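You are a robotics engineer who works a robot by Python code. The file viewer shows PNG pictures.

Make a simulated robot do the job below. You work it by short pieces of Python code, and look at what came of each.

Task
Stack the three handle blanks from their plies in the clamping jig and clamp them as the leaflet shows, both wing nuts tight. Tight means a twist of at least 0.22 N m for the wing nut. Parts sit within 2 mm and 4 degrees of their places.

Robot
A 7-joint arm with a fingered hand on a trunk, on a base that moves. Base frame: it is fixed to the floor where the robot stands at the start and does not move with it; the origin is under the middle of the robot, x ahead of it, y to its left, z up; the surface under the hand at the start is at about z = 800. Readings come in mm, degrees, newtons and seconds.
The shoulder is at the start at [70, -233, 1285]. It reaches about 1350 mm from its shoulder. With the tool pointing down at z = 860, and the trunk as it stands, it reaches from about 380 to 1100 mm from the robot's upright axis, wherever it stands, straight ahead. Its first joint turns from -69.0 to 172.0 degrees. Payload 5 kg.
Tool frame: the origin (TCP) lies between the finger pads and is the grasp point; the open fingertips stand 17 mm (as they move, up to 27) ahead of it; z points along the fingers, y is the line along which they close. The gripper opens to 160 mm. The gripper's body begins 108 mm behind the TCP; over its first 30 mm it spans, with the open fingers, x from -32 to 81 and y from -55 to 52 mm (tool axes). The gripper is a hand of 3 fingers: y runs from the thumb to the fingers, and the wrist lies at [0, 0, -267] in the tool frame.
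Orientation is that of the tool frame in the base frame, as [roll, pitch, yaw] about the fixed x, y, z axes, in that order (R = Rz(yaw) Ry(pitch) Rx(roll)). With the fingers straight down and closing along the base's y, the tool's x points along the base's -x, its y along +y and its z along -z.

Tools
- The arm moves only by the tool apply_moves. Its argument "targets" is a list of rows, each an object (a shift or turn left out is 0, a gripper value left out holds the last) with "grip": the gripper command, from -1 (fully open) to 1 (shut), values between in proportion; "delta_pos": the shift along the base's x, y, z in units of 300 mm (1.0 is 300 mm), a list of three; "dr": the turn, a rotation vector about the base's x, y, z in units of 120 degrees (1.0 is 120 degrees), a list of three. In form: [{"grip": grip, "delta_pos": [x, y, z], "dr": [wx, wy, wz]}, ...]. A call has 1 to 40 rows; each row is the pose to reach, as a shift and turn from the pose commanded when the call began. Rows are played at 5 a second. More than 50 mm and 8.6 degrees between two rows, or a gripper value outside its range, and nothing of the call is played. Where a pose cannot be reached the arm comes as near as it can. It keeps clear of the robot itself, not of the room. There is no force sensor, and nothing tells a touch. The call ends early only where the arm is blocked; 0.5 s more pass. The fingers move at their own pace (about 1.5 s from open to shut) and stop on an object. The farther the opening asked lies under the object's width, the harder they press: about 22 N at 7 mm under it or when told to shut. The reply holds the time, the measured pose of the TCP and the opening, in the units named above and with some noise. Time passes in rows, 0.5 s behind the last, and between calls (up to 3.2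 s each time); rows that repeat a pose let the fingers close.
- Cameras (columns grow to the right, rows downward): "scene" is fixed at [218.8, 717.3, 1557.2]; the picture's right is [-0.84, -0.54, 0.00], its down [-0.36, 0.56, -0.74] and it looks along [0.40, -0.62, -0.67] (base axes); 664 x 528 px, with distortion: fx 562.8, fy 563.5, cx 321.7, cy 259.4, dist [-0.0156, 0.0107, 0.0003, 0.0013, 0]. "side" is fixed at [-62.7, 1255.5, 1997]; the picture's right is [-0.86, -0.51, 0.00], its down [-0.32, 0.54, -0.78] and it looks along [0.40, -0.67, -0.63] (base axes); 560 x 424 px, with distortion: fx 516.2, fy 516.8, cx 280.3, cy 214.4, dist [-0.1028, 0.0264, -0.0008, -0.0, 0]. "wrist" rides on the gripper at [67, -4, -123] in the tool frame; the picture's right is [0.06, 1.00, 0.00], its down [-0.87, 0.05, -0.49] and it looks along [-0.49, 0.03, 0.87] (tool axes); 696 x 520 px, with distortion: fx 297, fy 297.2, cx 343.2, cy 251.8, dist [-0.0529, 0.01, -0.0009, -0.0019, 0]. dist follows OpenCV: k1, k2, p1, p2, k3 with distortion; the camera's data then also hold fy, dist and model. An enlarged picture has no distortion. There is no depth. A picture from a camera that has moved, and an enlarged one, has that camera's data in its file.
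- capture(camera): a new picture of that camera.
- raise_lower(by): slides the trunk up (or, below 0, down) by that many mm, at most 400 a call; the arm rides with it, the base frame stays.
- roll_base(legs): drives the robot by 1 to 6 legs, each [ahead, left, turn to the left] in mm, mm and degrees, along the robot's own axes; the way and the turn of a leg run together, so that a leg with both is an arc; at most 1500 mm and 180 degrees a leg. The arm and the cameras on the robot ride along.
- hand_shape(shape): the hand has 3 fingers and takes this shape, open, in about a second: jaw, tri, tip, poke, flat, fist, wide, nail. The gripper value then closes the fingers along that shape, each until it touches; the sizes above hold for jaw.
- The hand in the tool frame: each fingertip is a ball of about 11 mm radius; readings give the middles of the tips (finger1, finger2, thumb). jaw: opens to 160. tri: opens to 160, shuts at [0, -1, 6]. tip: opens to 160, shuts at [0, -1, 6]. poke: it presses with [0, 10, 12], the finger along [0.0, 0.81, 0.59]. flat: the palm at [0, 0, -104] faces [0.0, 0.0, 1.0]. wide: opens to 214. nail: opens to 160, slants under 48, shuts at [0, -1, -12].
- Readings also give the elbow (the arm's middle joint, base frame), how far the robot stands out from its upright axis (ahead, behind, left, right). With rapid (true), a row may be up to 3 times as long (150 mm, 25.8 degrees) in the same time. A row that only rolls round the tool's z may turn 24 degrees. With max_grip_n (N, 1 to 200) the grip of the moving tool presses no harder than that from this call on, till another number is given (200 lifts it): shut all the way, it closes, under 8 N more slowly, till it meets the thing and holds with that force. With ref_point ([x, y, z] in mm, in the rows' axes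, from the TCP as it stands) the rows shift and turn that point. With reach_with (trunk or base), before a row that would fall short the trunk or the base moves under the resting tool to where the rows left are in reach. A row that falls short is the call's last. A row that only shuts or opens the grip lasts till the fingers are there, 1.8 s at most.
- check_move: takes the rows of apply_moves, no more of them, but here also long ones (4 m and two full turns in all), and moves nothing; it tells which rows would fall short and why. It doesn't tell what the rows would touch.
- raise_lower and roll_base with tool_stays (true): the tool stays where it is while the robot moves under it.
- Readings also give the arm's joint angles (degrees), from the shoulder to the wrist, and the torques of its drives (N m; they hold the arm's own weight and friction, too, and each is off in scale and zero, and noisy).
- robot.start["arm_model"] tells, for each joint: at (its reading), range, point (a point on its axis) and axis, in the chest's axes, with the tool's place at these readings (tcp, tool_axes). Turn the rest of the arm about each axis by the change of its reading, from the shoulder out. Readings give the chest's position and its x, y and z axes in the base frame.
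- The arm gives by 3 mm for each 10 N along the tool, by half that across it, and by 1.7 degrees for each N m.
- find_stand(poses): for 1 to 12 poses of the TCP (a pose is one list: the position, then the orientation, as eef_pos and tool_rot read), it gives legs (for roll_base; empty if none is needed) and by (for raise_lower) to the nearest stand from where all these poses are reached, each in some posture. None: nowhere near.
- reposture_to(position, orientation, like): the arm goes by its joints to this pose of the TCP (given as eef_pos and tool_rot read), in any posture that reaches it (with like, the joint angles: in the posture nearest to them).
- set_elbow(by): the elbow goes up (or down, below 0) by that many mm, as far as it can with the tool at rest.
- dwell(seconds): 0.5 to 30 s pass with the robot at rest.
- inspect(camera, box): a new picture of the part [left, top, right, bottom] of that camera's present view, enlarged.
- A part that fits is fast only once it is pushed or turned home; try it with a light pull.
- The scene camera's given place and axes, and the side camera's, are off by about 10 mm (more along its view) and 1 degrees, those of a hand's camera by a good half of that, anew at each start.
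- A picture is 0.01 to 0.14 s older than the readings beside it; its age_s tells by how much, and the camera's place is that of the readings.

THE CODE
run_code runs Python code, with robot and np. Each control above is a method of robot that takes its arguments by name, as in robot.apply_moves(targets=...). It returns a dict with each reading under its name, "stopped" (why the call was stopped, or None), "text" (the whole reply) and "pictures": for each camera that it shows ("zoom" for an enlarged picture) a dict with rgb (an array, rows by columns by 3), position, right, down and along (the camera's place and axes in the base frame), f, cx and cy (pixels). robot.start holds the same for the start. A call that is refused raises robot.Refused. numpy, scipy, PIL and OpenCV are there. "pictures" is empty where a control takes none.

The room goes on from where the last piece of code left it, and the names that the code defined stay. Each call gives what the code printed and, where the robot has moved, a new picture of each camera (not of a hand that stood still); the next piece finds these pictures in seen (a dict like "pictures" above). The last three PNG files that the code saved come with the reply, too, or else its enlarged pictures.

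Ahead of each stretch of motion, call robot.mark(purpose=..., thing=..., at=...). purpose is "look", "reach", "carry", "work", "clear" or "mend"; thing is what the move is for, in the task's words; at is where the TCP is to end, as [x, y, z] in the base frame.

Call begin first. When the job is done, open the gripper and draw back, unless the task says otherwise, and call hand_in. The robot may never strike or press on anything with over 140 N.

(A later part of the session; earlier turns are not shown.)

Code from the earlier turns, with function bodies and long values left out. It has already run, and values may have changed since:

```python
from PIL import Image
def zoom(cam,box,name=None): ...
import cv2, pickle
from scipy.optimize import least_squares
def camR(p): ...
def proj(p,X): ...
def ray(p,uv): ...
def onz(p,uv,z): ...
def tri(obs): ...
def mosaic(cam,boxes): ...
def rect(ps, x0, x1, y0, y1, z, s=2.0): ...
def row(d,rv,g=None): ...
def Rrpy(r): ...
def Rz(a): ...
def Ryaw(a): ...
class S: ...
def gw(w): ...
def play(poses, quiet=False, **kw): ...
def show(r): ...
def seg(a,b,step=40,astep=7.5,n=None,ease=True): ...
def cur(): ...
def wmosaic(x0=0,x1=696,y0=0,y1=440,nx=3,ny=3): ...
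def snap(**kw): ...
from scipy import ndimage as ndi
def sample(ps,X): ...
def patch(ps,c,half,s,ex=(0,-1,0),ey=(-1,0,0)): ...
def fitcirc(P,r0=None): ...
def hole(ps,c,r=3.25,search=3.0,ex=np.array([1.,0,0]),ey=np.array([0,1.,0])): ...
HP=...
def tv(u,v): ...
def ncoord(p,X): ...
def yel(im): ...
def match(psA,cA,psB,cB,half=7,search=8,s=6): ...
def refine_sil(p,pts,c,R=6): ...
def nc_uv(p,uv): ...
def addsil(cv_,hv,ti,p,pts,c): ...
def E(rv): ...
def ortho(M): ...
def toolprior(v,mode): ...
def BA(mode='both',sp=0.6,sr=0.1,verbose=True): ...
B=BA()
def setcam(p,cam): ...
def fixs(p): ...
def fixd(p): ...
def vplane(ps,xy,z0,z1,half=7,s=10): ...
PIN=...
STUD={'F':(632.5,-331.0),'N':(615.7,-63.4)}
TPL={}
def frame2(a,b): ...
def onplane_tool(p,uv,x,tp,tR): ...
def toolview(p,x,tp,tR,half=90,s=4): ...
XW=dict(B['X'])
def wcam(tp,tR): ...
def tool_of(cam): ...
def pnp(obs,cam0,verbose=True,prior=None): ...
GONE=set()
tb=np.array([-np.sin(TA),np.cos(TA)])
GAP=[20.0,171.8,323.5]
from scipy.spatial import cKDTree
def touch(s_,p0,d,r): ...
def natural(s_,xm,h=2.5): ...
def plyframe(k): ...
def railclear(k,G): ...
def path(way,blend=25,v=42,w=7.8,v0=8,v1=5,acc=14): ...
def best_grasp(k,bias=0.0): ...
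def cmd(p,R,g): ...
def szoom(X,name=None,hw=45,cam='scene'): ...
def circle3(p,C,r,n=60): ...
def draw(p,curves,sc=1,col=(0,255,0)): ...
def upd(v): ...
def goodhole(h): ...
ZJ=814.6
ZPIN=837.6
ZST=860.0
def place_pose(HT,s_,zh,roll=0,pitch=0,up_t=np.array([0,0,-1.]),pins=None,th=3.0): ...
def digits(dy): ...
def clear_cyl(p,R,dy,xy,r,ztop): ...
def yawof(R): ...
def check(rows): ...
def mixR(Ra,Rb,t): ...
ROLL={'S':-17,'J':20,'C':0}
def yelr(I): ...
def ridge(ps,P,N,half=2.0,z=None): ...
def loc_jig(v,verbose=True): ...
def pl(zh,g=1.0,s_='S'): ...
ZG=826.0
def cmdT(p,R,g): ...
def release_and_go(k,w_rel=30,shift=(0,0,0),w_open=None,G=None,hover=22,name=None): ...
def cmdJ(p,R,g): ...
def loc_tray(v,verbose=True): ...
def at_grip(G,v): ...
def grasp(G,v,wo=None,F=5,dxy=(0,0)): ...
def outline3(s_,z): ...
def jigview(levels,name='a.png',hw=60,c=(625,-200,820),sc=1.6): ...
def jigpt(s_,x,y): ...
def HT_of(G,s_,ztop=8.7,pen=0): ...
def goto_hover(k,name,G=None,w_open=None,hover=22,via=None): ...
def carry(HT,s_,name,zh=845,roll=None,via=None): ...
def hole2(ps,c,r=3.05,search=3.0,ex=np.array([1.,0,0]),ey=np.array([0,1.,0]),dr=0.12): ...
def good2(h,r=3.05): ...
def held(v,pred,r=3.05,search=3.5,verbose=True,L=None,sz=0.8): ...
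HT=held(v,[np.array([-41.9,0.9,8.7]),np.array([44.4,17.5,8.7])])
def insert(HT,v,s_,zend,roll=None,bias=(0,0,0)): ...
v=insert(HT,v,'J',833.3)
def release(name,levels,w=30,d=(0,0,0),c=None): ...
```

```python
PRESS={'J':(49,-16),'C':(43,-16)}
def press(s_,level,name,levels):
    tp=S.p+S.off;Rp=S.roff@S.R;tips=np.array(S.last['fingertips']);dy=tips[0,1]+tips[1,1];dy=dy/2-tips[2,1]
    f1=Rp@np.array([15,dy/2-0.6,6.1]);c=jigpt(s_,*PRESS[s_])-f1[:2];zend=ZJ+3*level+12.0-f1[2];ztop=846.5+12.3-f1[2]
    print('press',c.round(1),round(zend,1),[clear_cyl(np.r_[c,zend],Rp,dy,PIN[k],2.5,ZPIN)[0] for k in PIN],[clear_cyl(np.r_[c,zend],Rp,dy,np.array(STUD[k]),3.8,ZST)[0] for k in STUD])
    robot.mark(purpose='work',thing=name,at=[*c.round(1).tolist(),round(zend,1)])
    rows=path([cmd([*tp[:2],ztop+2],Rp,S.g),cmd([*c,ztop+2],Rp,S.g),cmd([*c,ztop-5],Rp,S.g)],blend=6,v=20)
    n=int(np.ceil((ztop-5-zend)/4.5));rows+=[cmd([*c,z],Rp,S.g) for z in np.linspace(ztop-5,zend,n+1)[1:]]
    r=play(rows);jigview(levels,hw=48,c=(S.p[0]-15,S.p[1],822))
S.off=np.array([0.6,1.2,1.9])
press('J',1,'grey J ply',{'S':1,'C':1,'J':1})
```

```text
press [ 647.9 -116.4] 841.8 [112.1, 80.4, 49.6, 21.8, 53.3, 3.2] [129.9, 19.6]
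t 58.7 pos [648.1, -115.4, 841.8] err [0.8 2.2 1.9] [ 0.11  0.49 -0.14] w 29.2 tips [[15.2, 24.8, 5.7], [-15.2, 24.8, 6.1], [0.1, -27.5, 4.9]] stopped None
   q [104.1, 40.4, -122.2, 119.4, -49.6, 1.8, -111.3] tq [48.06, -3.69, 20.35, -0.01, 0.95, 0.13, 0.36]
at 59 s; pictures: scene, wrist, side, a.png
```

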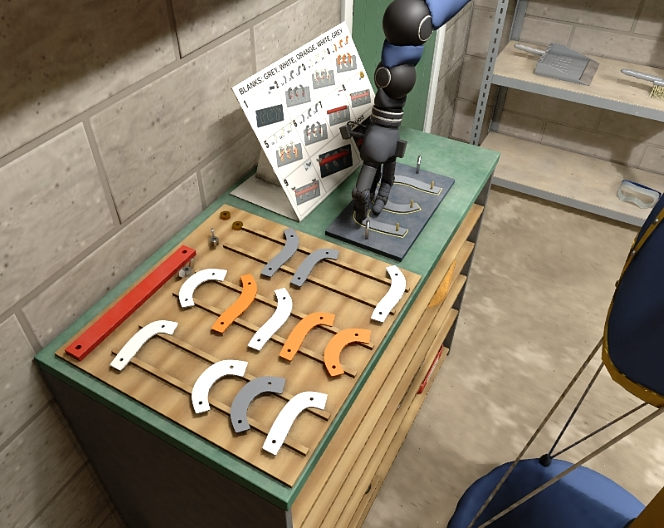

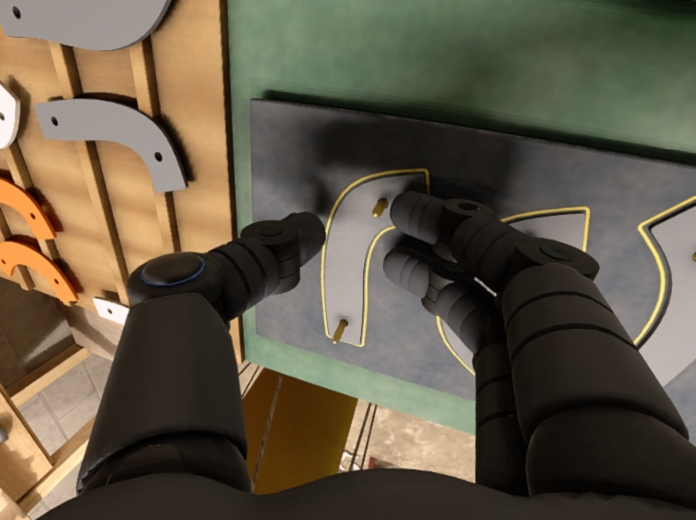

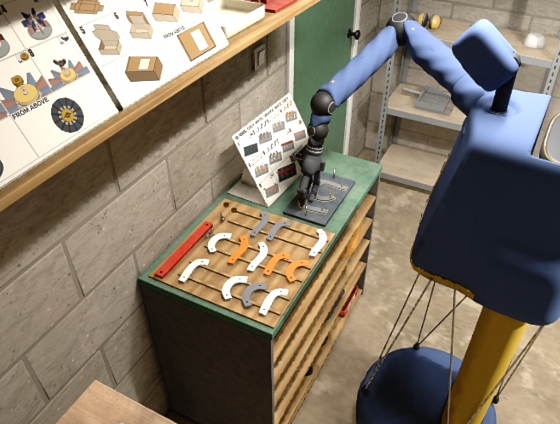

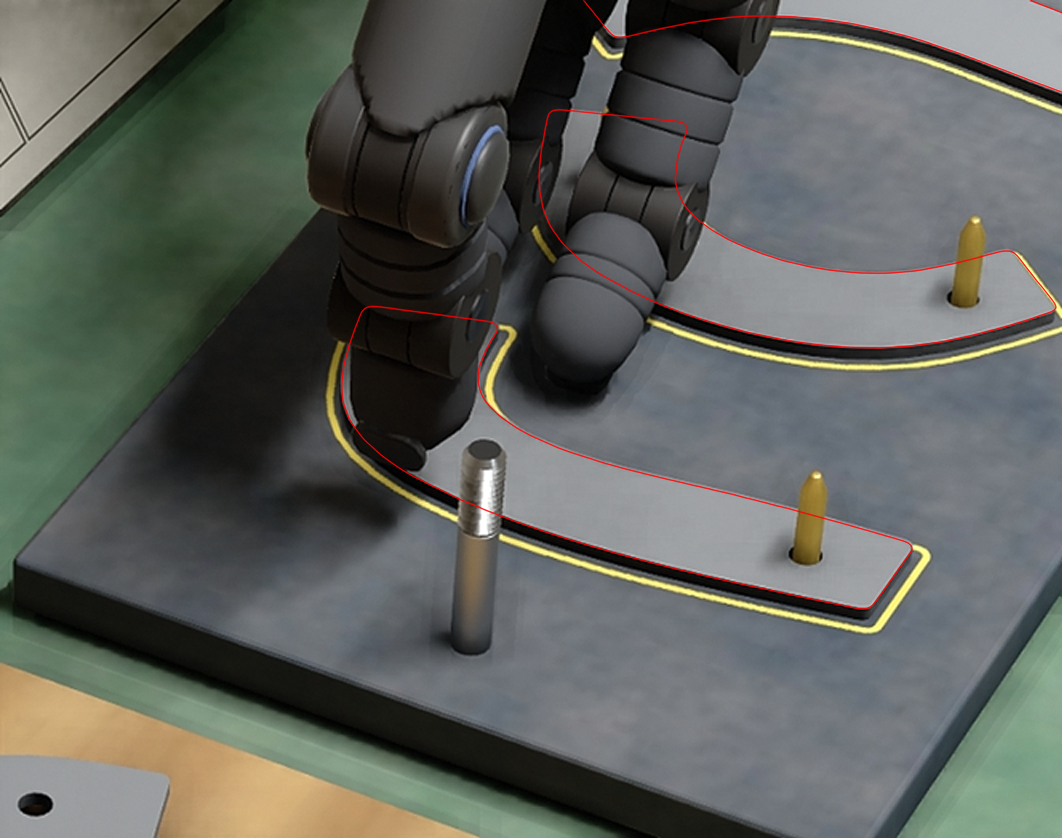

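```python
def outlineW(k):
    o,e,n=plyframe(k);T=TPL[k[0]];return o+T[:,:1]*e+T[:,1:]*n
def hand_clear(c,yaw,dy,z=826.7,skip=()):
    """least distance of each digit to each lying ply (top edge) and to the rails"""
    R=Ryaw(yaw);p=np.r_[c,z];out={}
    for j,(nm,a,b,rad) in enumerate(digits(dy)):
        if nm[-1]=='m':continue
        P=p+(a+np.linspace(0,1,15)[:,None]*(b-a))@R.T;lab=['f1','','f2','','t'][j]
        for k in HP:
            if k in GONE or k in skip: continue
            O=np.c_[outlineW(k)[::3],np.full(len(TPL[k[0]][::3]),B['zply'])];d=cKDTree(O).query(P)[0].min()-(rad-0.2)
            if d<8: out[lab+'-'+k]=round(float(d),1)
        bb=P[:,:2]@tb;gc=min(GAP,key=lambda g:abs(g-bb[0]));lat=np.maximum(np.abs(np.abs(bb-gc)-32)-5,0)
        out[lab+'-rail']=round(float(np.hypot(lat,P[:,2]-(B['zply']-3)).min()-(rad-0.2)),1)
    return out
for k in ('SW1','SG1'):
    G=best_grasp(k);yv=Ryaw(G['yaw'])[:2,1]
    for wo,sh in ((9,4.5),(9,5.5),(9,3.5)):
        print(k,wo,sh,hand_clear(G['cw']-sh*yv,G['yaw'],G['w']+23+wo))
def grasp_xm(k,xm):
    G=natural(k[0],xm);o,e,n=plyframe(k);G['cw']=o+G['c'][0]*e+G['c'][1]*n
    G['yaw']=np.degrees(np.arctan2(e[1],e[0]))+G['psi']+180;G['k']=k;return G
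for xm in (3,4,4.5,5):
    G=grasp_xm('CW1',xm);print('CW1',xm,round(G['psi'],1),G['dev'],hand_clear(G['cw'],G['yaw'],G['w']+23-3,skip=('CW1',)),hand_clear(G['cw'],G['yaw'],G['w']+23+11))
for k in ('JW1','JW2','JO','CO','CG2','SO','SW2'):
    G=best_grasp(k);print(k,hand_clear(G['cw'],G['yaw'],G['w']+23+12))
```

```text
SW1 9 4.5 {'f1-SW1': -0.7, 'f1-JO': -0.4, 'f1-rail': 1.7, 'f2-SW1': -0.7, 'f2-JO': -0.1, 'f2-rail': 1.6, 't-rail': 14.8}
SW1 9 5.5 {'f1-SW1': -1.7, 'f1-JO': 0.4, 'f1-rail': 1.7, 'f2-SW1': -1.7, 'f2-JO': 0.7, 'f2-rail': 1.6, 't-rail': 14.8}
SW1 9 3.5 {'f1-SW1': 0.2, 'f1-JO': -1.1, 'f1-rail': 1.7, 'f2-SW1': 0.2, 'f2-JO': -0.9, 'f2-rail': 1.6, 't-rail': 14.9}
SG1 9 4.5 {'f1-SG1': -0.7, 'f1-JG2': 3.6, 'f1-rail': 1.7, 'f2-SG1': -0.7, 'f2-JG2': 4.0, 'f2-rail': 1.6, 't-rail': 14.4}
SG1 9 5.5 {'f1-SG1': -1.7, 'f1-JG2': 4.3, 'f1-rail': 1.6, 'f2-SG1': -1.7, 'f2-JG2': 4.8, 'f2-rail': 1.6, 't-rail': 14.4}
SG1 9 3.5 {'f1-SG1': 0.2, 'f1-JG2': 2.8, 'f1-rail': 1.7, 'f2-SG1': 0.2, 'f2-JG2': 3.3, 'f2-rail': 1.6, 't-rail': 14.4}
CW1 3 -11.7 [34, -56, 6] {'f1-rail': 5.0, 'f2-rail': -1.0, 't-rail': 7.5} {'f1-CW1': 2.5, 'f1-CG2': 5.5, 'f1-rail': 6.5, 'f2-CW1': 3.7, 'f2-rail': -2.4, 't-CW1': 5.7, 't-rail': 6.0}
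CW1 4 -16.2 [37, -53, 8] {'f1-rail': 4.2, 'f2-rail': 0.4, 't-rail': 2.6} {'f1-CW1': 2.7, 'f1-CG2': 4.4, 'f1-rail': 6.2, 'f2-CW1': 3.6, 'f2-rail': -1.6, 't-CW1': 5.7, 't-rail': 0.6}
CW1 4.5 -18.4 [40, -49, 5] {'f1-rail': 3.8, 'f2-rail': 1.1, 't-rail': 0.2} {'f1-CW1': 2.7, 'f1-CG2': 3.8, 'f1-rail': 6.1, 'f2-CW1': 3.6, 'f2-rail': -1.1, 't-CW1': 5.7, 't-rail': -1.9}
CW1 5 -20.5 [39, -48, 8] {'f1-rail': 3.5, 'f2-rail': 1.8, 't-rail': -2.0} {'f1-CW1': 2.8, 'f1-CG2': 3.3, 'f1-rail': 6.0, 'f2-CW1': 3.5, 'f2-rail': -0.7, 't-CW1': 5.7, 't-rail': -4.1}
JW1 {'f1-JW1': 5.0, 'f1-rail': 1.4, 'f2-JW1': 5.2, 'f2-rail': 1.8, 't-JW1': 6.2, 't-rail': 12.9}
JW2 {'f1-JW2': 4.9, 'f1-rail': 1.5, 'f2-JW2': 5.2, 'f2-rail': 1.8, 't-JW2': 6.2, 't-rail': 13.3}
JO {'f1-JO': 4.6, 'f1-rail': 1.7, 'f2-JO': 5.2, 'f2-rail': 1.5, 't-SW1': -7.5, 't-JO': 6.2, 't-rail': 15.2}
CO {'f1-CO': 2.6, 'f1-rail': 2.5, 'f2-CO': 4.2, 'f2-rail': 1.0, 't-CO': 6.2, 't-rail': 7.2}
CG2 {'f1-CG2': 2.8, 'f1-rail': 3.5, 'f2-CG2': 4.0, 'f2-rail': 0.7, 't-CW1': -2.9, 't-CG2': 6.2, 't-rail': 0.5}
SO {'f1-SO': 5.2, 'f1-rail': 1.7, 'f2-SO': 5.2, 'f2-rail': 1.5, 't-SO': 6.2, 't-rail': 14.8}
SW2 {'f1-SW2': 5.2, 'f1-rail': 1.8, 'f2-SW2': 5.2, 'f2-rail': 1.4, 't-SW2': 6.2, 't-rail': 14.3}
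at 59 s; pictures: none, as the robot has not moved
```

```python
G=best_grasp('SW1');yv=Ryaw(G['yaw'])[:2,1];G['cw']=G['cw']-4.9*yv
G,v=goto_hover('SW1','white S ply',G=G,w_open=33.7,hover=18)
print(hand_clear(v['tp'][:2],yawof(v['tR']),np.array(S.last['fingertips'])[:2,1].mean()-S.last['fingertips'][2][1]))
p=szoom(S.p,'a.png',45)
```

```text
t 62.7 pos [638.6, 213.1, 841.2] err [ 0.2  1.5 -0.8] [ 0.28  0.08 -0.21] w 32.8 tips [[15.3, 26.4, 6.0], [-14.9, 27.0, 6.1], [-0.8, -28.9, 5.2]] stopped None
   q [100.3, -1.9, -112.1, 97.5, -66.6, 7.1, 6.2] tq [52.94, 4.64, 21.17, -1.6, 0.01, 0.03, 0.42]
marks 6 {'CG2b': 0.01, 'COb': 0.05, 'CW1b': 0.04, 'JOb': 0.05, 'SW1a': 0.04, 'SW1b': 0.03} 
 true-read [ 1.25 -0.03  0.98] true-cmd [1.65 1.73 0.92] [ 0.18  0.11 -0.18]
  aim [639.7 213.2] is [640.1 213.3 843. ]
{'f1-SW1': -1.5, 'f1-JO': 0.2, 'f1-rail': 1.8, 'f2-SW1': -1.6, 'f2-JO': 0.6, 'f2-rail': 1.4, 't-rail': 14.8}
at 63 s; pictures: scene, wrist, side, a.png
```

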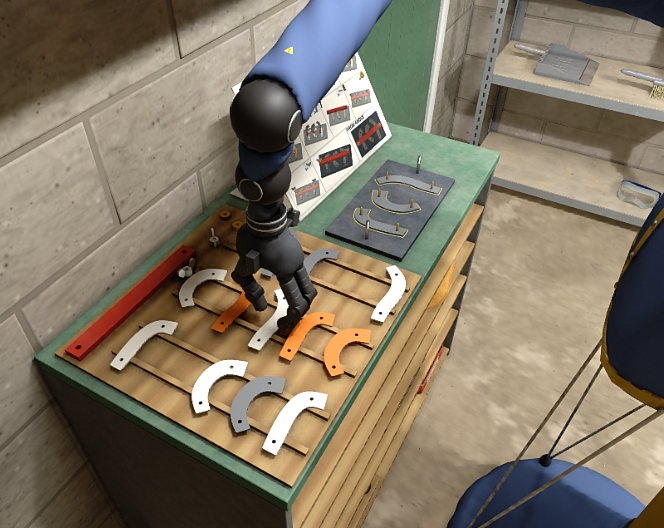

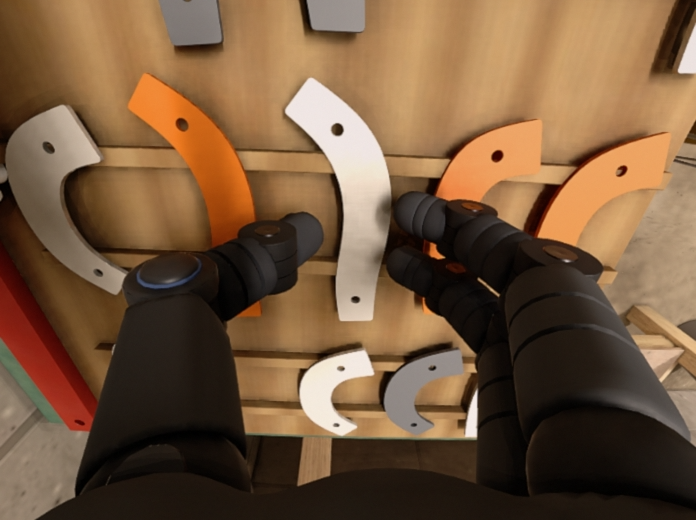

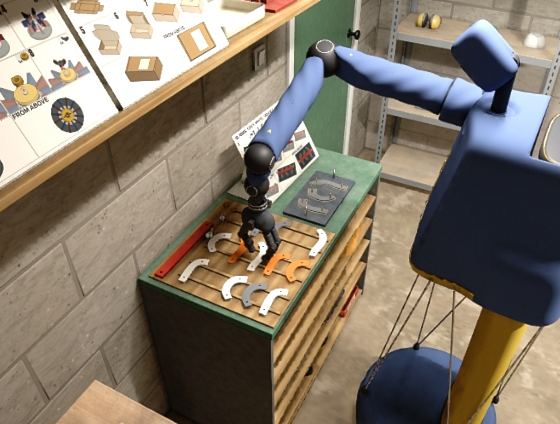

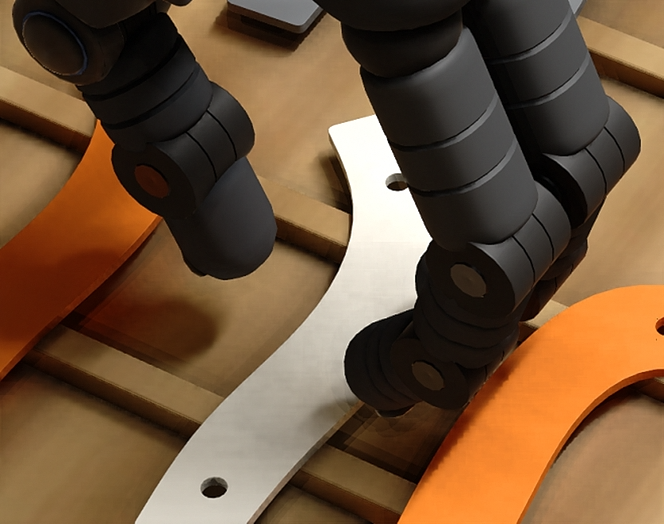

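```python
def grasp(G,v,wo=None,F=5,dxy=(0,0)):
    upd(v);S.off[2]=max(S.off[2],1.7);S.offT=S.off.copy();S.roffT=S.roff.copy()
    Rg=Ryaw(G['yaw']);g=S.g if wo is None else gw(wo);c=G['cw']+dxy;h=v['tp'][2]-ZG
    rows=[cmd([*c,ZG+dz],Rg,g) for dz in (18,11,5,1.5,0) if dz<h-2]+[cmd([*G['cw'],ZG],Rg,1.0)]*4
    r=play(rows,max_grip_n=F)
    v=snap(x0=110,x1=620,y0=10,y1=380,nx=2,ny=2)
    HT=at_grip(G,v);v['ok']=v['tp'][2]<827.9
    return HT,v
S.offJs.update({'S':(np.array([-1.9,2.5,1.2]),E([0.1,0.3,-0.05])),'C':(np.array([-0.8,1.6,1.3]),E([0.05,0.33,-0.2]))})
S.offJs['J']=(np.array([0.4,1.0,1.3]),E([0.1,0.4,0]))
def pick_and_carry(G,v,name,via=None,roll=None,wr=(19,28)):
    s_=G['k'][0];HT,v=grasp(G,v)
    if not(v['ok'] and wr[0]<S.last['width']<wr[1]): print('GRIP DOUBTFUL');szoom(S.p,'a.png',45);return HT,v
    S.offJ,S.roffJ=S.offJs[s_]
    HT,v=carry(HT,s_,name,via=via,roll=roll);Image.fromarray(v['holeim']).save('b.png');return HT,v
HT,v=pick_and_carry(G,v,'white S ply')
```

```text
t 64.9 pos [637.5, 212.3, 826.3] err [-0.5  0.8  2. ] [0.18 0.01 0.13] w 20.9 tips [[14.7, 20.7, 5.2], [-15.1, 20.2, 5.3], [0.4, -22.7, 4.5]] stopped None
   q [99.2, -2.1, -112.9, 97.0, -65.9, 6.1, 5.4] tq [50.86, 2.62, 20.85, -1.89, -0.02, 0.56, 0.44]
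marks 4 {'CG2b': 0.05, 'CW1b': 0.04, 'JOb': 0.08, 'SOb': 0.05} 
 true-read [2.21 0.4  0.34] true-cmd [2.03 1.7  2.75] [0.18 0.1  0.08]
   a True [-53.54  -3.32   7.45] moved [6.7 0.5 0. ]
   b True [ 48.62 -16.87   7.45] moved [4.9 0.  0. ]
  tcp z 827.05 spacing 103.05
t 69.2 pos [631.2, -285.6, 855.9] err [-1.2  2.  -0.3] [ 0.07  0.2  -0.12] w 20.3 tips [[14.7, 20.7, 5.2], [-15.1, 20.2, 5.3], [0.4, -22.7, 4.5]] stopped None
   q [114.1, 32.3, -134.9, 123.1, -69.5, -4.6, -100.8] tq [48.09, -7.39, 17.4, -1.35, -0.99, -0.11, 0.46]
outline pts 133 res 0.03 sd [0.1  0.08 0.22 0.08 0.09 0.04] 
 true-read [ 0.16  0.14 -0.11 -0.06 -0.06 -0.05] true-cmd [-1.6   2.06  0.17] [ 0.08  0.11 -0.2 ]
  hole 0 [(True, 2.94, 0.05, 1.0), (True, 3.04, 0.02, 1.0)]
  hole 1 [(False, 2.73, 0.04, 0.85), (True, 3.04, 0.03, 0.96)]
  tool [-53.14  -3.46   7.8 ] world [ 578.11 -288.75  845.73]
  tool [ 48.9  -17.06   8.99] world [ 678.92 -267.9   844.91]
  cost 2.5 spacing 102.95
  pins [ 577.55 -289.19] [ 678.31 -267.79]
at 69 s; pictures: scene, wrist, side, a.png, b.png
```

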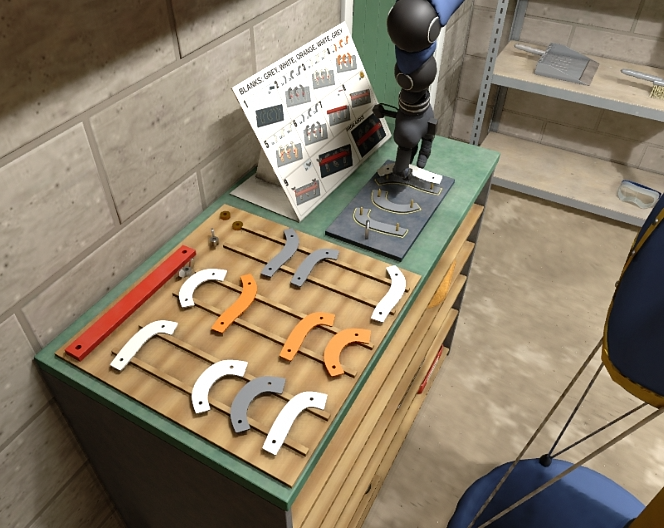

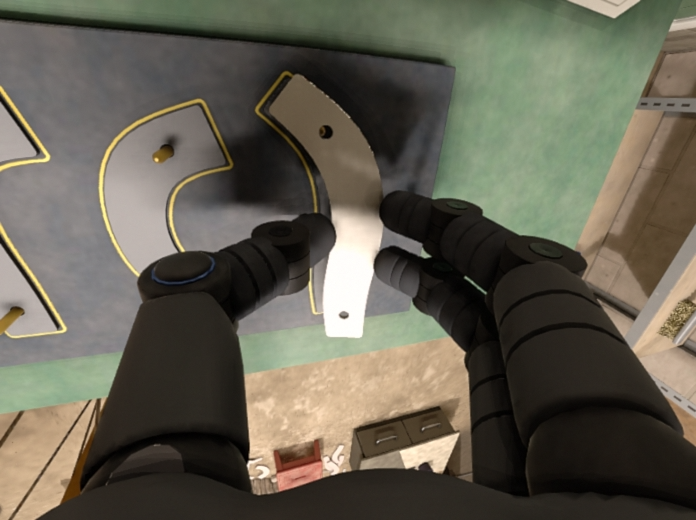

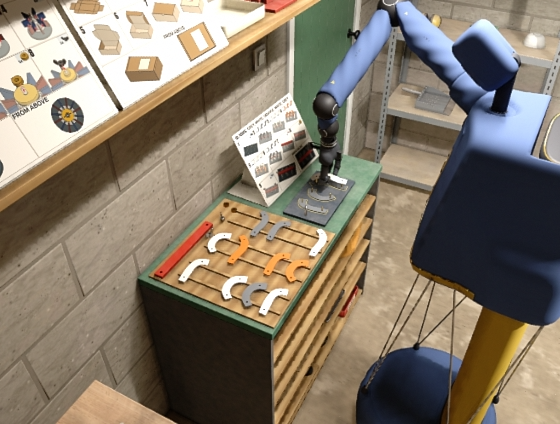

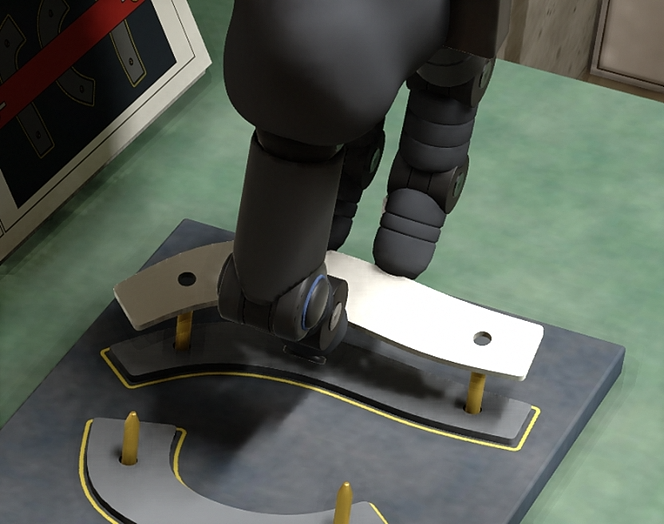

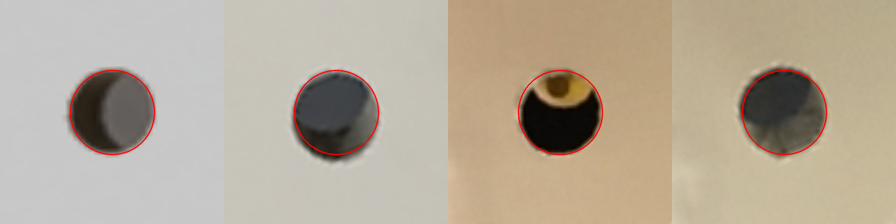

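```python
def hole2(ps,c,r=3.05,search=3.0,ex=np.array([1.,0,0]),ey=np.array([0,1.,0]),dr=0.12):
    c=np.array(c,float);s=10;half=search+r+2.0
    a=(np.arange(int(2*half*s))+0.5)/s-half
    I,ok=sample(ps,c+a[None,:,None]*ex+a[:,None,None]*ey)
    if ok.mean()<0.8: return None
    L=ndi.gaussian_filter(I/(np.median(I.mean(2))+12),(1.3,1.3,0));gy,gx=np.gradient(L,axis=(0,1));gx*=s;gy*=s
    th=np.arange(48)*2*np.pi/48;cs,sn=np.cos(th),np.sin(th)
    def rad(cx,cy,rr):
        u=(cx[...,None]+rr[...,None]*cs+half)*s-0.5;w=(cy[...,None]+rr[...,None]*sn+half)*s-0.5
        g=np.stack([ndi.map_coordinates(gx[...,k],[w,u],order=1,mode='nearest')*cs+ndi.map_coordinates(gy[...,k],[w,u],order=1,mode='nearest')*sn for k in range(3)],-1)
        return np.linalg.norm(g,axis=-1)
    gg=np.arange(-search,search+0.01,0.15);CX,CY=np.meshgrid(gg,gg);best=None
    out=np.minimum(rad(CX,CY,np.full_like(CX,r+0.8)),0.5).mean(-1)
    for rr in (r-dr,r,r+dr):
        sc=np.minimum(rad(CX,CY,np.full_like(CX,rr)),0.5).mean(-1)-out;j,i=np.unravel_index(sc.argmax(),sc.shape)
        if best is None or sc[j,i]>best[0]: best=(sc[j,i],gg[i],gg[j],rr)
    sc,cx,cy,rr=best
    for it in range(3):
        rs=rr+np.arange(-0.35,0.351,0.025);g=rad(np.full(len(rs),cx),np.full(len(rs),cy),rs);k=g.argmax(0);m=(k>0)&(k<len(rs)-1)&(g.max(0)>0.12)
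        if m.sum()<18: return None
        P=np.c_[cx+rs[k]*cs,cy+rs[k]*sn][m]
        o=least_squares(lambda x:np.r_[np.linalg.norm(P-x[:2],axis=1)-x[2],(x[2]-r)*1.0],[cx,cy,rr],loss='cauchy',f_scale=0.06);cx,cy,rr=o.x
    e=np.abs(o.fun[:-1])
    return c+cx*ex+cy*ey,rr,np.median(e),(e<0.15).sum()/48
HT=held(v,HT)
def zb(v,z=1.3): return (0,0,(v['tp']-v['cp'])[2]-z)
v=insert(HT,v,'S',832.5,bias=zb(v))
```

```text
hole 0 [(True, 3.01, 0.05, 1.0), (True, 3.11, 0.03, 1.0)]
  hole 1 [(False, 2.81, 0.03, 0.85), (True, 3.09, 0.03, 0.98)]
  tool [-53.14  -3.47   7.72] world [ 578.11 -288.73  845.8 ]
  tool [ 48.95 -16.85   9.28] world [ 679.01 -268.17  844.69]
  cost 1.5 spacing 102.97
t 70.8 pos [630.2, -284.8, 844.4] err [-1.4  2.4  0.6] [ 0.32  0.34 -0.08] w 19.6 tips [[15.2, 18.8, 5.4], [-15.1, 20.2, 5.3], [0.4, -22.7, 4.5]] stopped None
   q [113.1, 32.5, -135.1, 123.0, -68.8, -6.1, -101.2] tq [46.6, -6.05, 16.26, -2.4, -1.1, -0.43, 0.4]
outline pts 87 res 0.03 sd [0.11 0.08 0.2  0.1  0.09 0.07] 
 true-read [-0.58 -0.58  0.8   0.01  0.   -0.01] true-cmd [-0.89  2.23  2.22] [ 0.42  0.32 -0.09]
  hole-pin [0.61 0.58] top z 835.0
  hole-pin [0.53 0.75] top z 834.8
at 71 s; pictures: scene, wrist, side, a.png, b.png
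```

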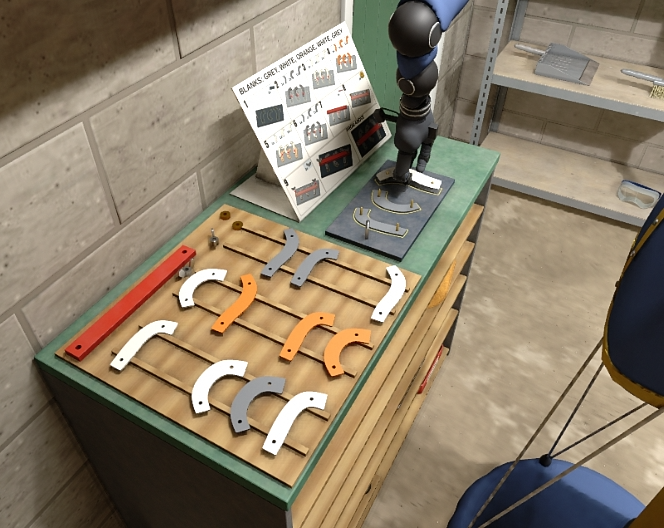

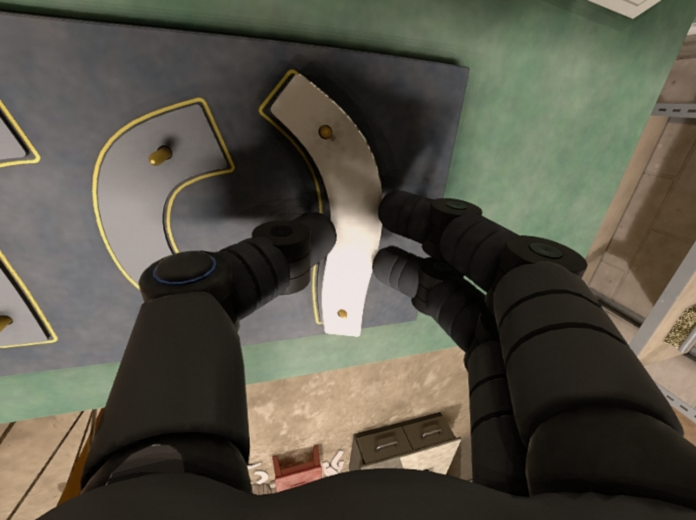

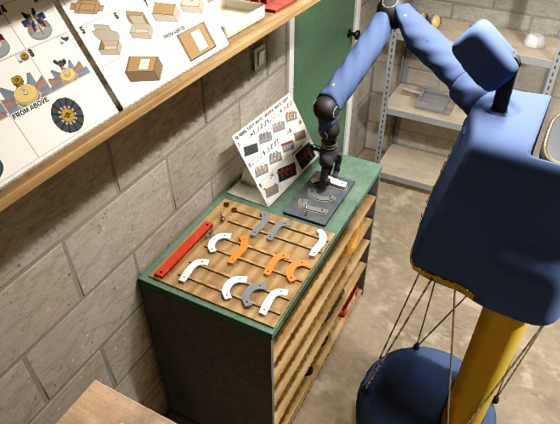

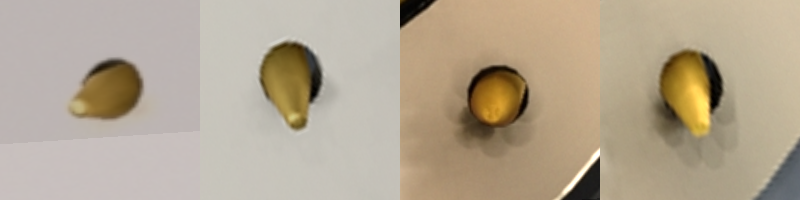

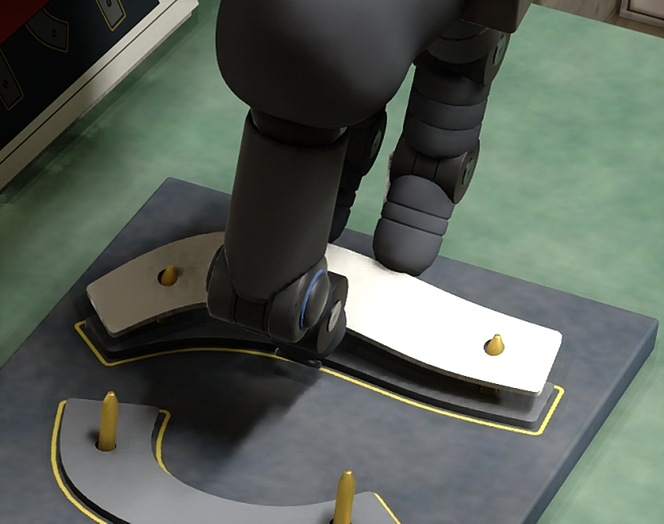

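```python
LV={'S':2,'C':1,'J':1}
release('white S ply',LV)
best=[]
def grasp_free(k,psi,xm):
    """hand axis at psi (ply frame), finger midpoint at x=xm; each digit closes on its own"""
    s_=k[0];ps=np.radians(psi);e=np.array([np.cos(ps),np.sin(ps)]);n=np.array([-e[1],e[0]]);m=np.array([xm,{'J':-12,'C':-10,'S':-33}[s_]])
    a,na=touch(s_,m-15*e-12*n,n,10.9);b,nb=touch(s_,m+15*e-12*n,n,10.9);t,nt=touch(s_,m+70*n,-n,11.8)
    ang=lambda u,v:round(np.degrees(np.arctan2(u[0]*v[1]-u[1]*v[0],u@v)))
    yf=min((a-m)@n,(b-m)@n);yt=(t-m)@n
    G=dict(a=a,b=b,t=t,psi=psi,c=m+n*(yf+yt)/2,w=yt-yf-23,dev=[ang(n,na),ang(n,nb),ang(-n,nt)],mis=(b-a)@n,k=k)
    o,E_,N=plyframe(k);G['cw']=o+G['c'][0]*E_+G['c'][1]*N;G['yaw']=np.degrees(np.arctan2(E_[1],E_[0]))+psi+180
    return G
for psi in (-8,-12,-15):
    for xm in (4,5,6):
        G=grasp_free('CW1',psi,xm);print(psi,xm,G['dev'],'mis',round(G['mis'],1),'w',round(G['w'],1),hand_clear(G['cw'],G['yaw'],G['w']+23+8))
```

```text
t 72.0 pos [630.9, -285.7, 845.0] err [-0.7  1.5  1.2] [0.32 0.34 0.02] w 30.8 tips [[14.6, 25.1, 6.2], [-14.9, 25.1, 6.2], [0.5, -27.1, 4.5]] stopped None
   q [113.1, 32.4, -135.1, 122.9, -68.8, -6.2, -101.2] tq [47.31, -5.66, 17.02, -0.91, -1.04, -0.05, 0.43]
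-8 4 [29, -60, 4] mis -4.5 w 33.8 {'f1-CW1': 1.6, 'f1-CG2': 4.8, 'f1-rail': 5.3, 'f2-CW1': 6.6, 'f2-rail': -1.6, 't-CW1': 4.4, 't-rail': 8.9}
-8 5 [29, -64, 2] mis -6.9 w 35.7 {'f1-CW1': 1.4, 'f1-CG2': 3.5, 'f1-rail': 4.7, 'f2-rail': -1.0, 't-CW1': 4.4, 't-rail': 8.0}
-8 6 [25, -66, 1] mis -9.5 w 37.9 {'f1-CW1': 1.3, 'f1-CG2': 1.8, 'f1-rail': 4.0, 'f2-CG2': 6.5, 'f2-rail': -0.4, 't-CW1': 4.4, 't-rail': 7.0}
-12 4 [33, -57, 5] mis -2.2 w 32.8 {'f1-CW1': 1.8, 'f1-CG2': 5.1, 'f1-rail': 5.7, 'f2-CW1': 4.5, 'f2-rail': -1.6, 't-CW1': 4.4, 't-rail': 5.0}
-12 5 [32, -58, 3] mis -4.3 w 34.3 {'f1-CW1': 1.6, 'f1-CG2': 3.9, 'f1-rail': 5.1, 'f2-CW1': 6.3, 'f2-rail': -1.0, 't-CW1': 4.4, 't-rail': 4.1}
-12 6 [28, -62, 2] mis -6.6 w 36.1 {'f1-CW1': 1.6, 'f1-CG2': 2.5, 'f1-rail': 4.5, 'f2-rail': -0.5, 't-CW1': 4.4, 't-rail': 3.2}
-15 4 [36, -53, 5] mis -0.5 w 32.1 {'f1-CW1': 2.0, 'f1-CG2': 5.2, 'f1-rail': 5.9, 'f2-CW1': 3.1, 'f2-rail': -1.4, 't-CW1': 4.4, 't-rail': 2.2}
-15 5 [36, -54, 7] mis -2.5 w 33.5 {'f1-CW1': 1.8, 'f1-CG2': 4.2, 'f1-rail': 5.3, 'f2-CW1': 4.7, 'f2-rail': -0.9, 't-CW1': 4.4, 't-rail': 1.3}
-15 6 [31, -58, 6] mis -4.6 w 35.1 {'f1-CW1': 1.7, 'f1-CG2': 2.9, 'f1-rail': 4.8, 'f2-CW1': 6.4, 'f2-rail': -0.4, 't-CW1': 4.4, 't-rail': 0.4}
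at 72 s; pictures: scene, wrist, side, a.png
```

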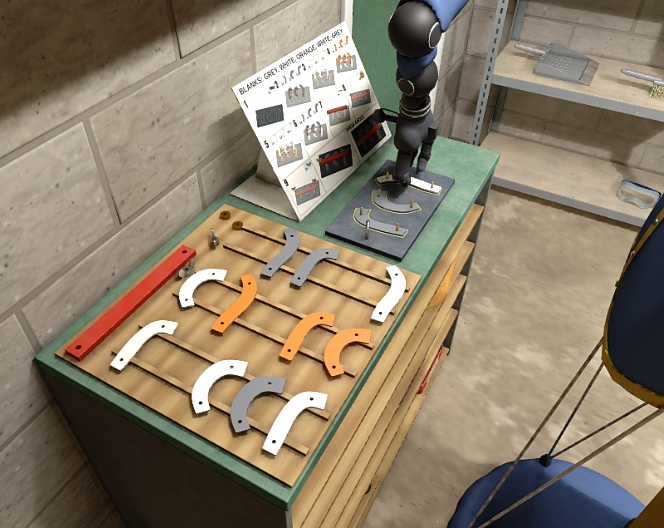

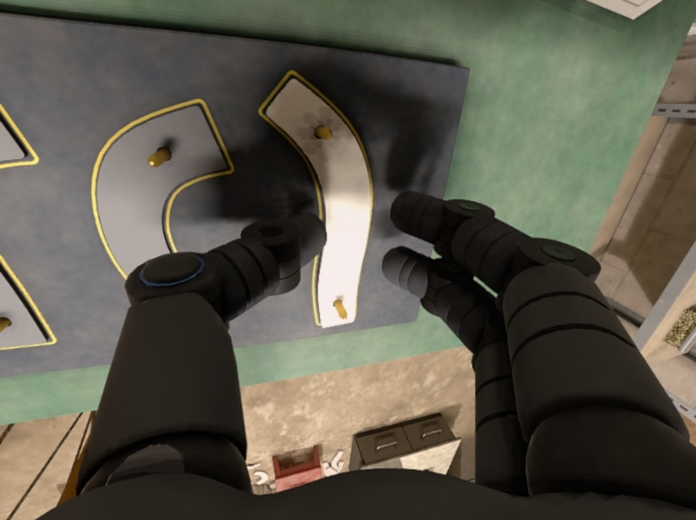

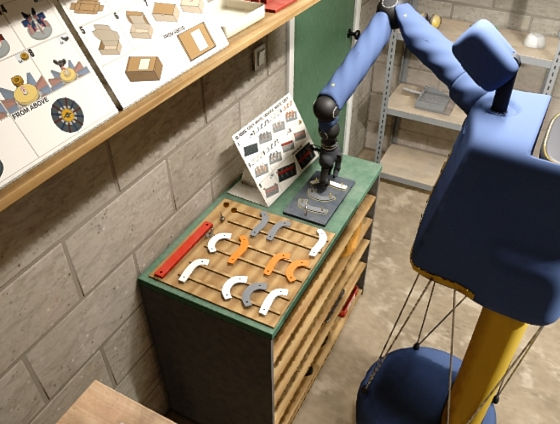

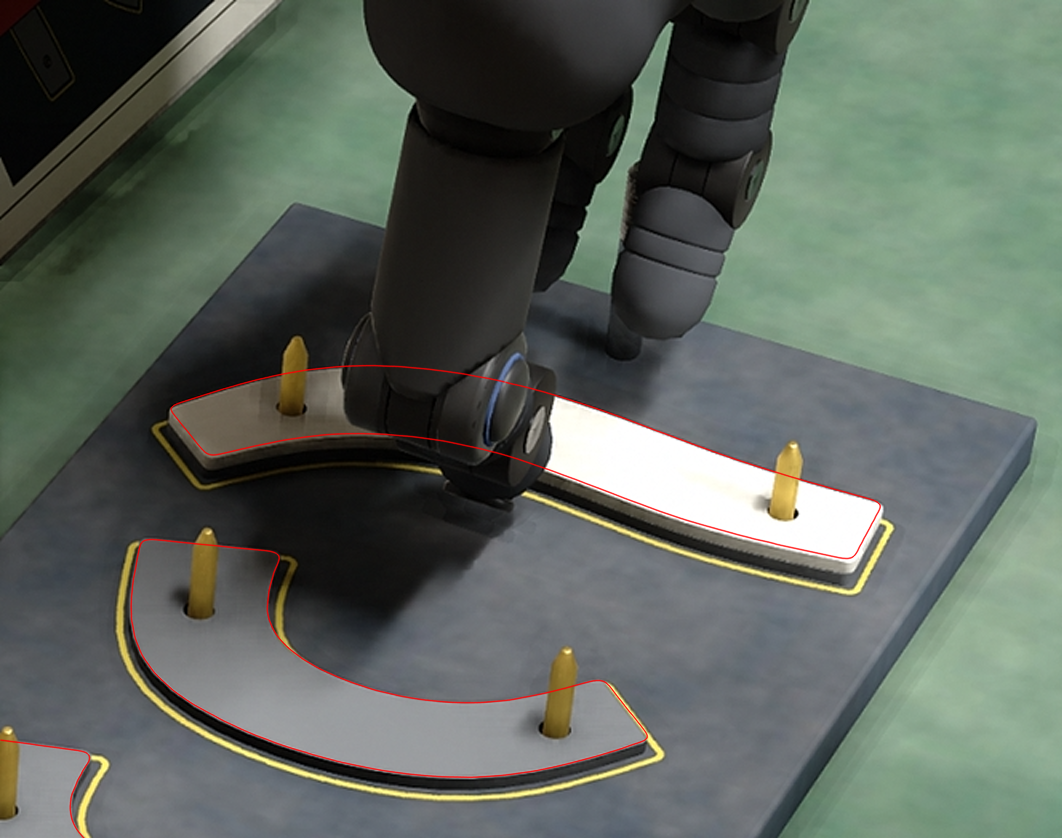

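```python
G=grasp_xm('CW1',0.5);print(G['psi'],G['yaw'],G['cw'],G['w'])
R_=Ryaw(G['yaw']);fm=G['cw']+R_[:2,1]*28;sh=GAP[2]-fm@tb;print('shift',sh)
G['c0']=G['cw']+tb*sh*0.35;G['c1']=G['cw']+tb*sh
print(hand_clear(G['c0'],G['yaw'],G['w']+23+14,z=831),hand_clear(G['c1'],G['yaw'],G['w']+23+14))
G['cw']=G['c0']
G,v=goto_hover('CW1','white C ply',G=G,w_open=G['w']+15,hover=20)
```

```text
-2.430976659416524 90.09261152114684 [652.14295994 370.80508443] 29.00121147187825
shift -6.209632675086482
{'f1-CW1': 2.2, 'f1-rail': 7.3, 'f2-CW1': 7.0, 'f2-rail': 0.3, 't-rail': 16.4} {'f1-CW1': -2.6, 'f1-CG2': 7.4, 'f1-rail': 1.9, 'f2-rail': 1.4, 't-CW1': 7.4, 't-rail': 11.7}
t 77.1 pos [650.0, 369.3, 843.8] err [-0.6  2.4 -0.5] [ 0.18 -0.09 -0.07] w 43.3 tips [[14.6, 33.0, 5.5], [-13.9, 32.2, 6.8], [-0.2, -33.6, 5.1]] stopped None
   q [97.2, -16.9, -109.6, 77.2, -70.3, 11.2, 4.7] tq [50.56, 4.36, 21.42, -3.61, 0.03, 0.2, 0.25]
marks 3 {'CG2b': 0.03, 'CW1a': 0.03, 'CW1b': 0.04} 
 true-read [ 1.25 -0.54  0.58] true-cmd [1.28 0.99 1.12] [-0.02  0.07 -0.13]
  aim [652.3 368.6] is [651.9 367.9 845.4]
at 77 s; pictures: scene, wrist, side, 297_zoom.png, 298_zoom.png, 299_zoom.png
```

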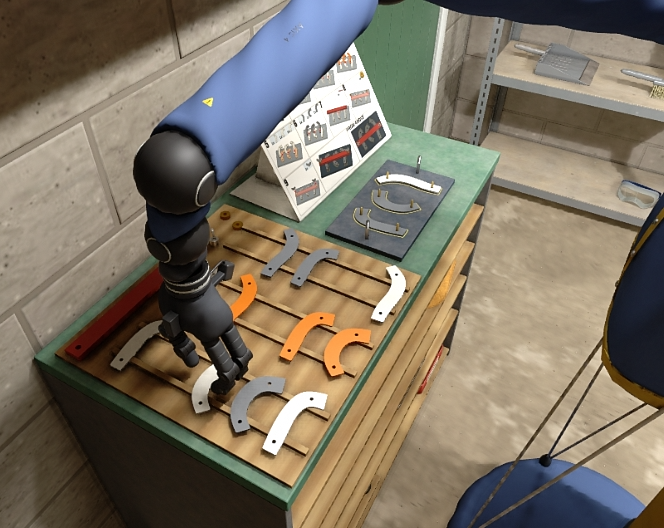

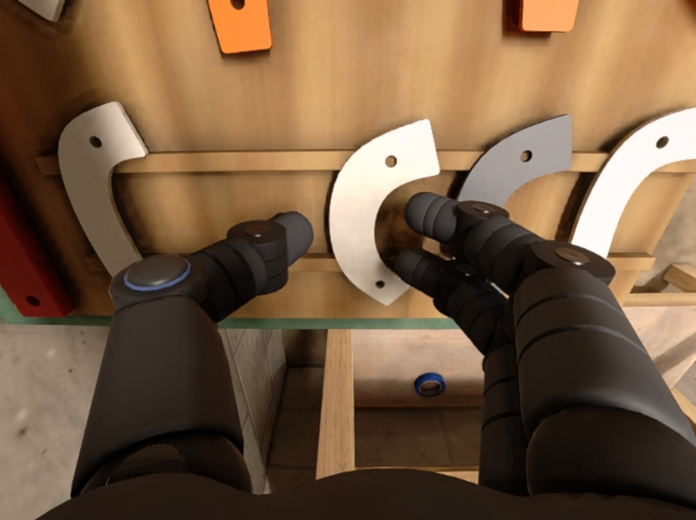

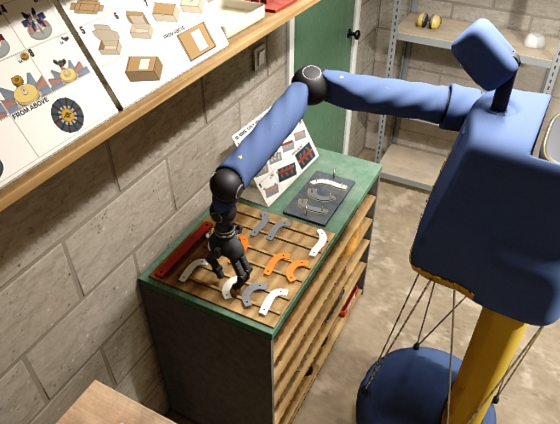

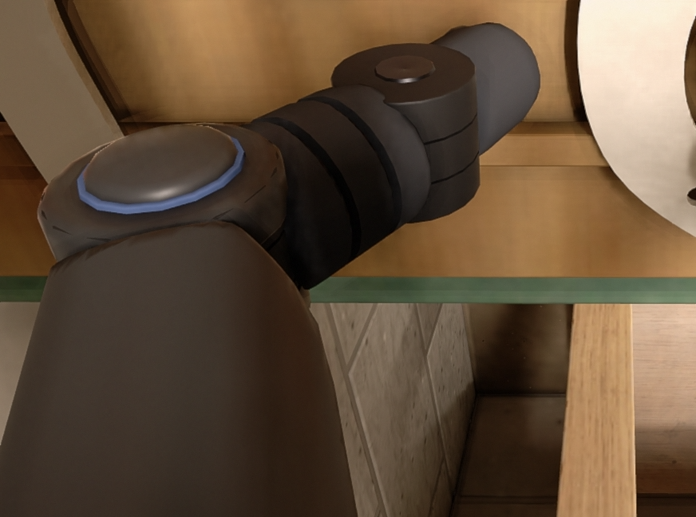

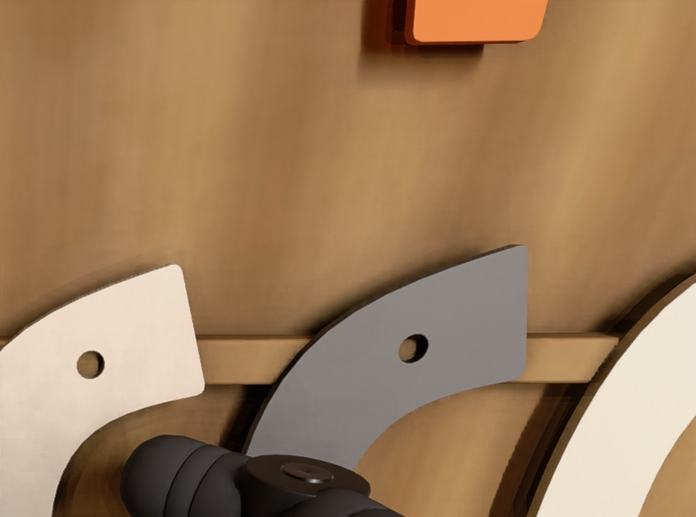

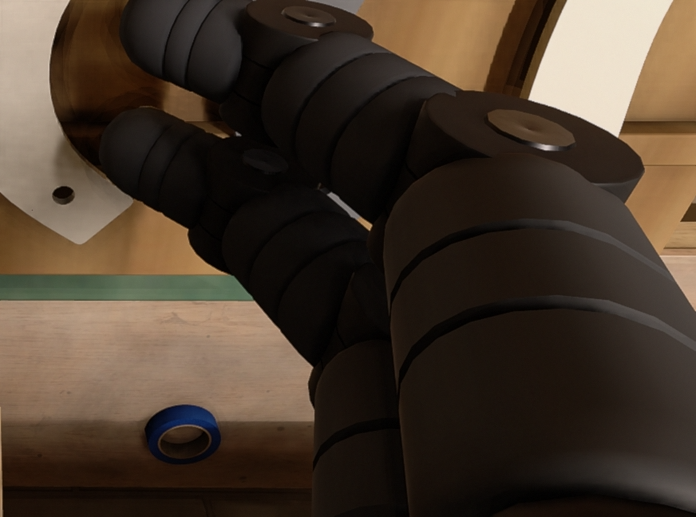

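```python
def grasp(G,v,F=5):
    upd(v);S.off[2]=max(S.off[2],1.7);S.offT=S.off.copy();S.roffT=S.roff.copy()
    Rg=Ryaw(G['yaw']);g=S.g;c0=G['cw'];c1=G.get('c1',c0);h=v['tp'][2]-ZG
    prof=((18,0),(11,0),(5,0),(1.5,1),(0,1)) if 'c1' not in G else ((18,0),(11,0),(5.5,0),(3.5,0.5),(1.5,1),(0,1))
    rows=[cmd([*(c0+(c1-c0)*t),ZG+dz],Rg,g) for dz,t in prof if dz<h-2]+[cmd([*c1,ZG],Rg,1.0)]*4
    r=play(rows,max_grip_n=F)
    v=snap(x0=110,x1=620,y0=10,y1=380,nx=2,ny=2)
    HT=at_grip(G,v);v['ok']=v['tp'][2]<827.9
    return HT,v
def at_grip(G,v):
    GONE.add(G['k']);loc_tray(v)
    ps=[setcam(q,v['cam']) for q in v['ps']];HT=[]
    for q in 'ab':
        h=hole(ps,XW[G['k']+q],r=3.05,search=9);ok=goodhole(h)
        HT.append(v['tR'].T@((h[0] if ok else XW[G['k']+q])-v['tp']));print('  ',q,ok,HT[-1].round(2),'moved',(h[0]-XW[G['k']+q]).round(1) if ok else None)
    print('  tcp z',v['tp'][2].round(2),'spacing',np.linalg.norm(HT[0]-HT[1]).round(2));return HT
ROLL['C']=4
HT,v=pick_and_carry(G,v,'white C ply',wr=(21,32))
```

```text
t 79.5 pos [651.8, 364.9, 827.2] err [0.5 1.3 2.9] [ 0.38  0.07 -0.22] w 26.9 tips [[15.7, 24.0, 6.5], [-14.7, 22.6, 5.7], [-0.1, -26.5, 4.2]] stopped None
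   q [95.9, -16.4, -110.4, 77.3, -69.2, 9.8, 4.5] tq [48.63, 2.3, 19.4, -2.64, 0.05, 0.54, 0.41]
marks 2 {'CG2b': 0.0, 'JW1a': 0.0} 
 true-read [ 1.18 -0.8  -0.01] true-cmd [1.84 0.37 2.9 ] [ 0.35 -0.01 -0.15]
   a True [-41.48  21.31   7.84] moved [-1.4 -4.4  0. ]
   b True [34.54 10.3   7.36] moved [ 6.4 -3.9  0. ]
  tcp z 827.2 spacing 76.81
t 84.5 pos [629.4, -186.3, 853.9] err [ 0.4  0.9 -0.8] [-0.18  0.13 -0.14] w 26.2 tips [[15.7, 24.0, 6.5], [-14.7, 22.6, 5.7], [-0.1, -26.5, 4.2]] stopped None
   q [108.7, 39.6, -125.0, 121.7, -59.7, 1.6, -96.8] tq [46.85, -6.27, 19.59, -0.99, 0.07, 0.09, 0.47]
outline pts 108 res 0.03 sd [0.1  0.1  0.08 0.08 0.1  0.05] 
 true-read [-0.32 -0.06 -0.15  0.04 -0.1  -0.08] true-cmd [ 0.51  0.66 -0.33] [-0.01  0.04 -0.27]
  hole 0 [(True, 3.03, 0.02, 1.0), (True, 3.08, 0.02, 1.0)]
  hole 1 [(True, 3.07, 0.03, 0.96), (False, 2.83, 0.07, 0.42)]
  tool [-41.18  21.55   8.45] world [ 586.44 -203.58  844.94]
  tool [34.6  10.44  8.17] world [ 662.92 -199.6   845.13]
  cost 0.4 spacing 76.59
  pins [ 584.96 -202.28] [ 661.38 -198.36]
at 85 s; pictures: scene, wrist, side, a.png, b.png
```

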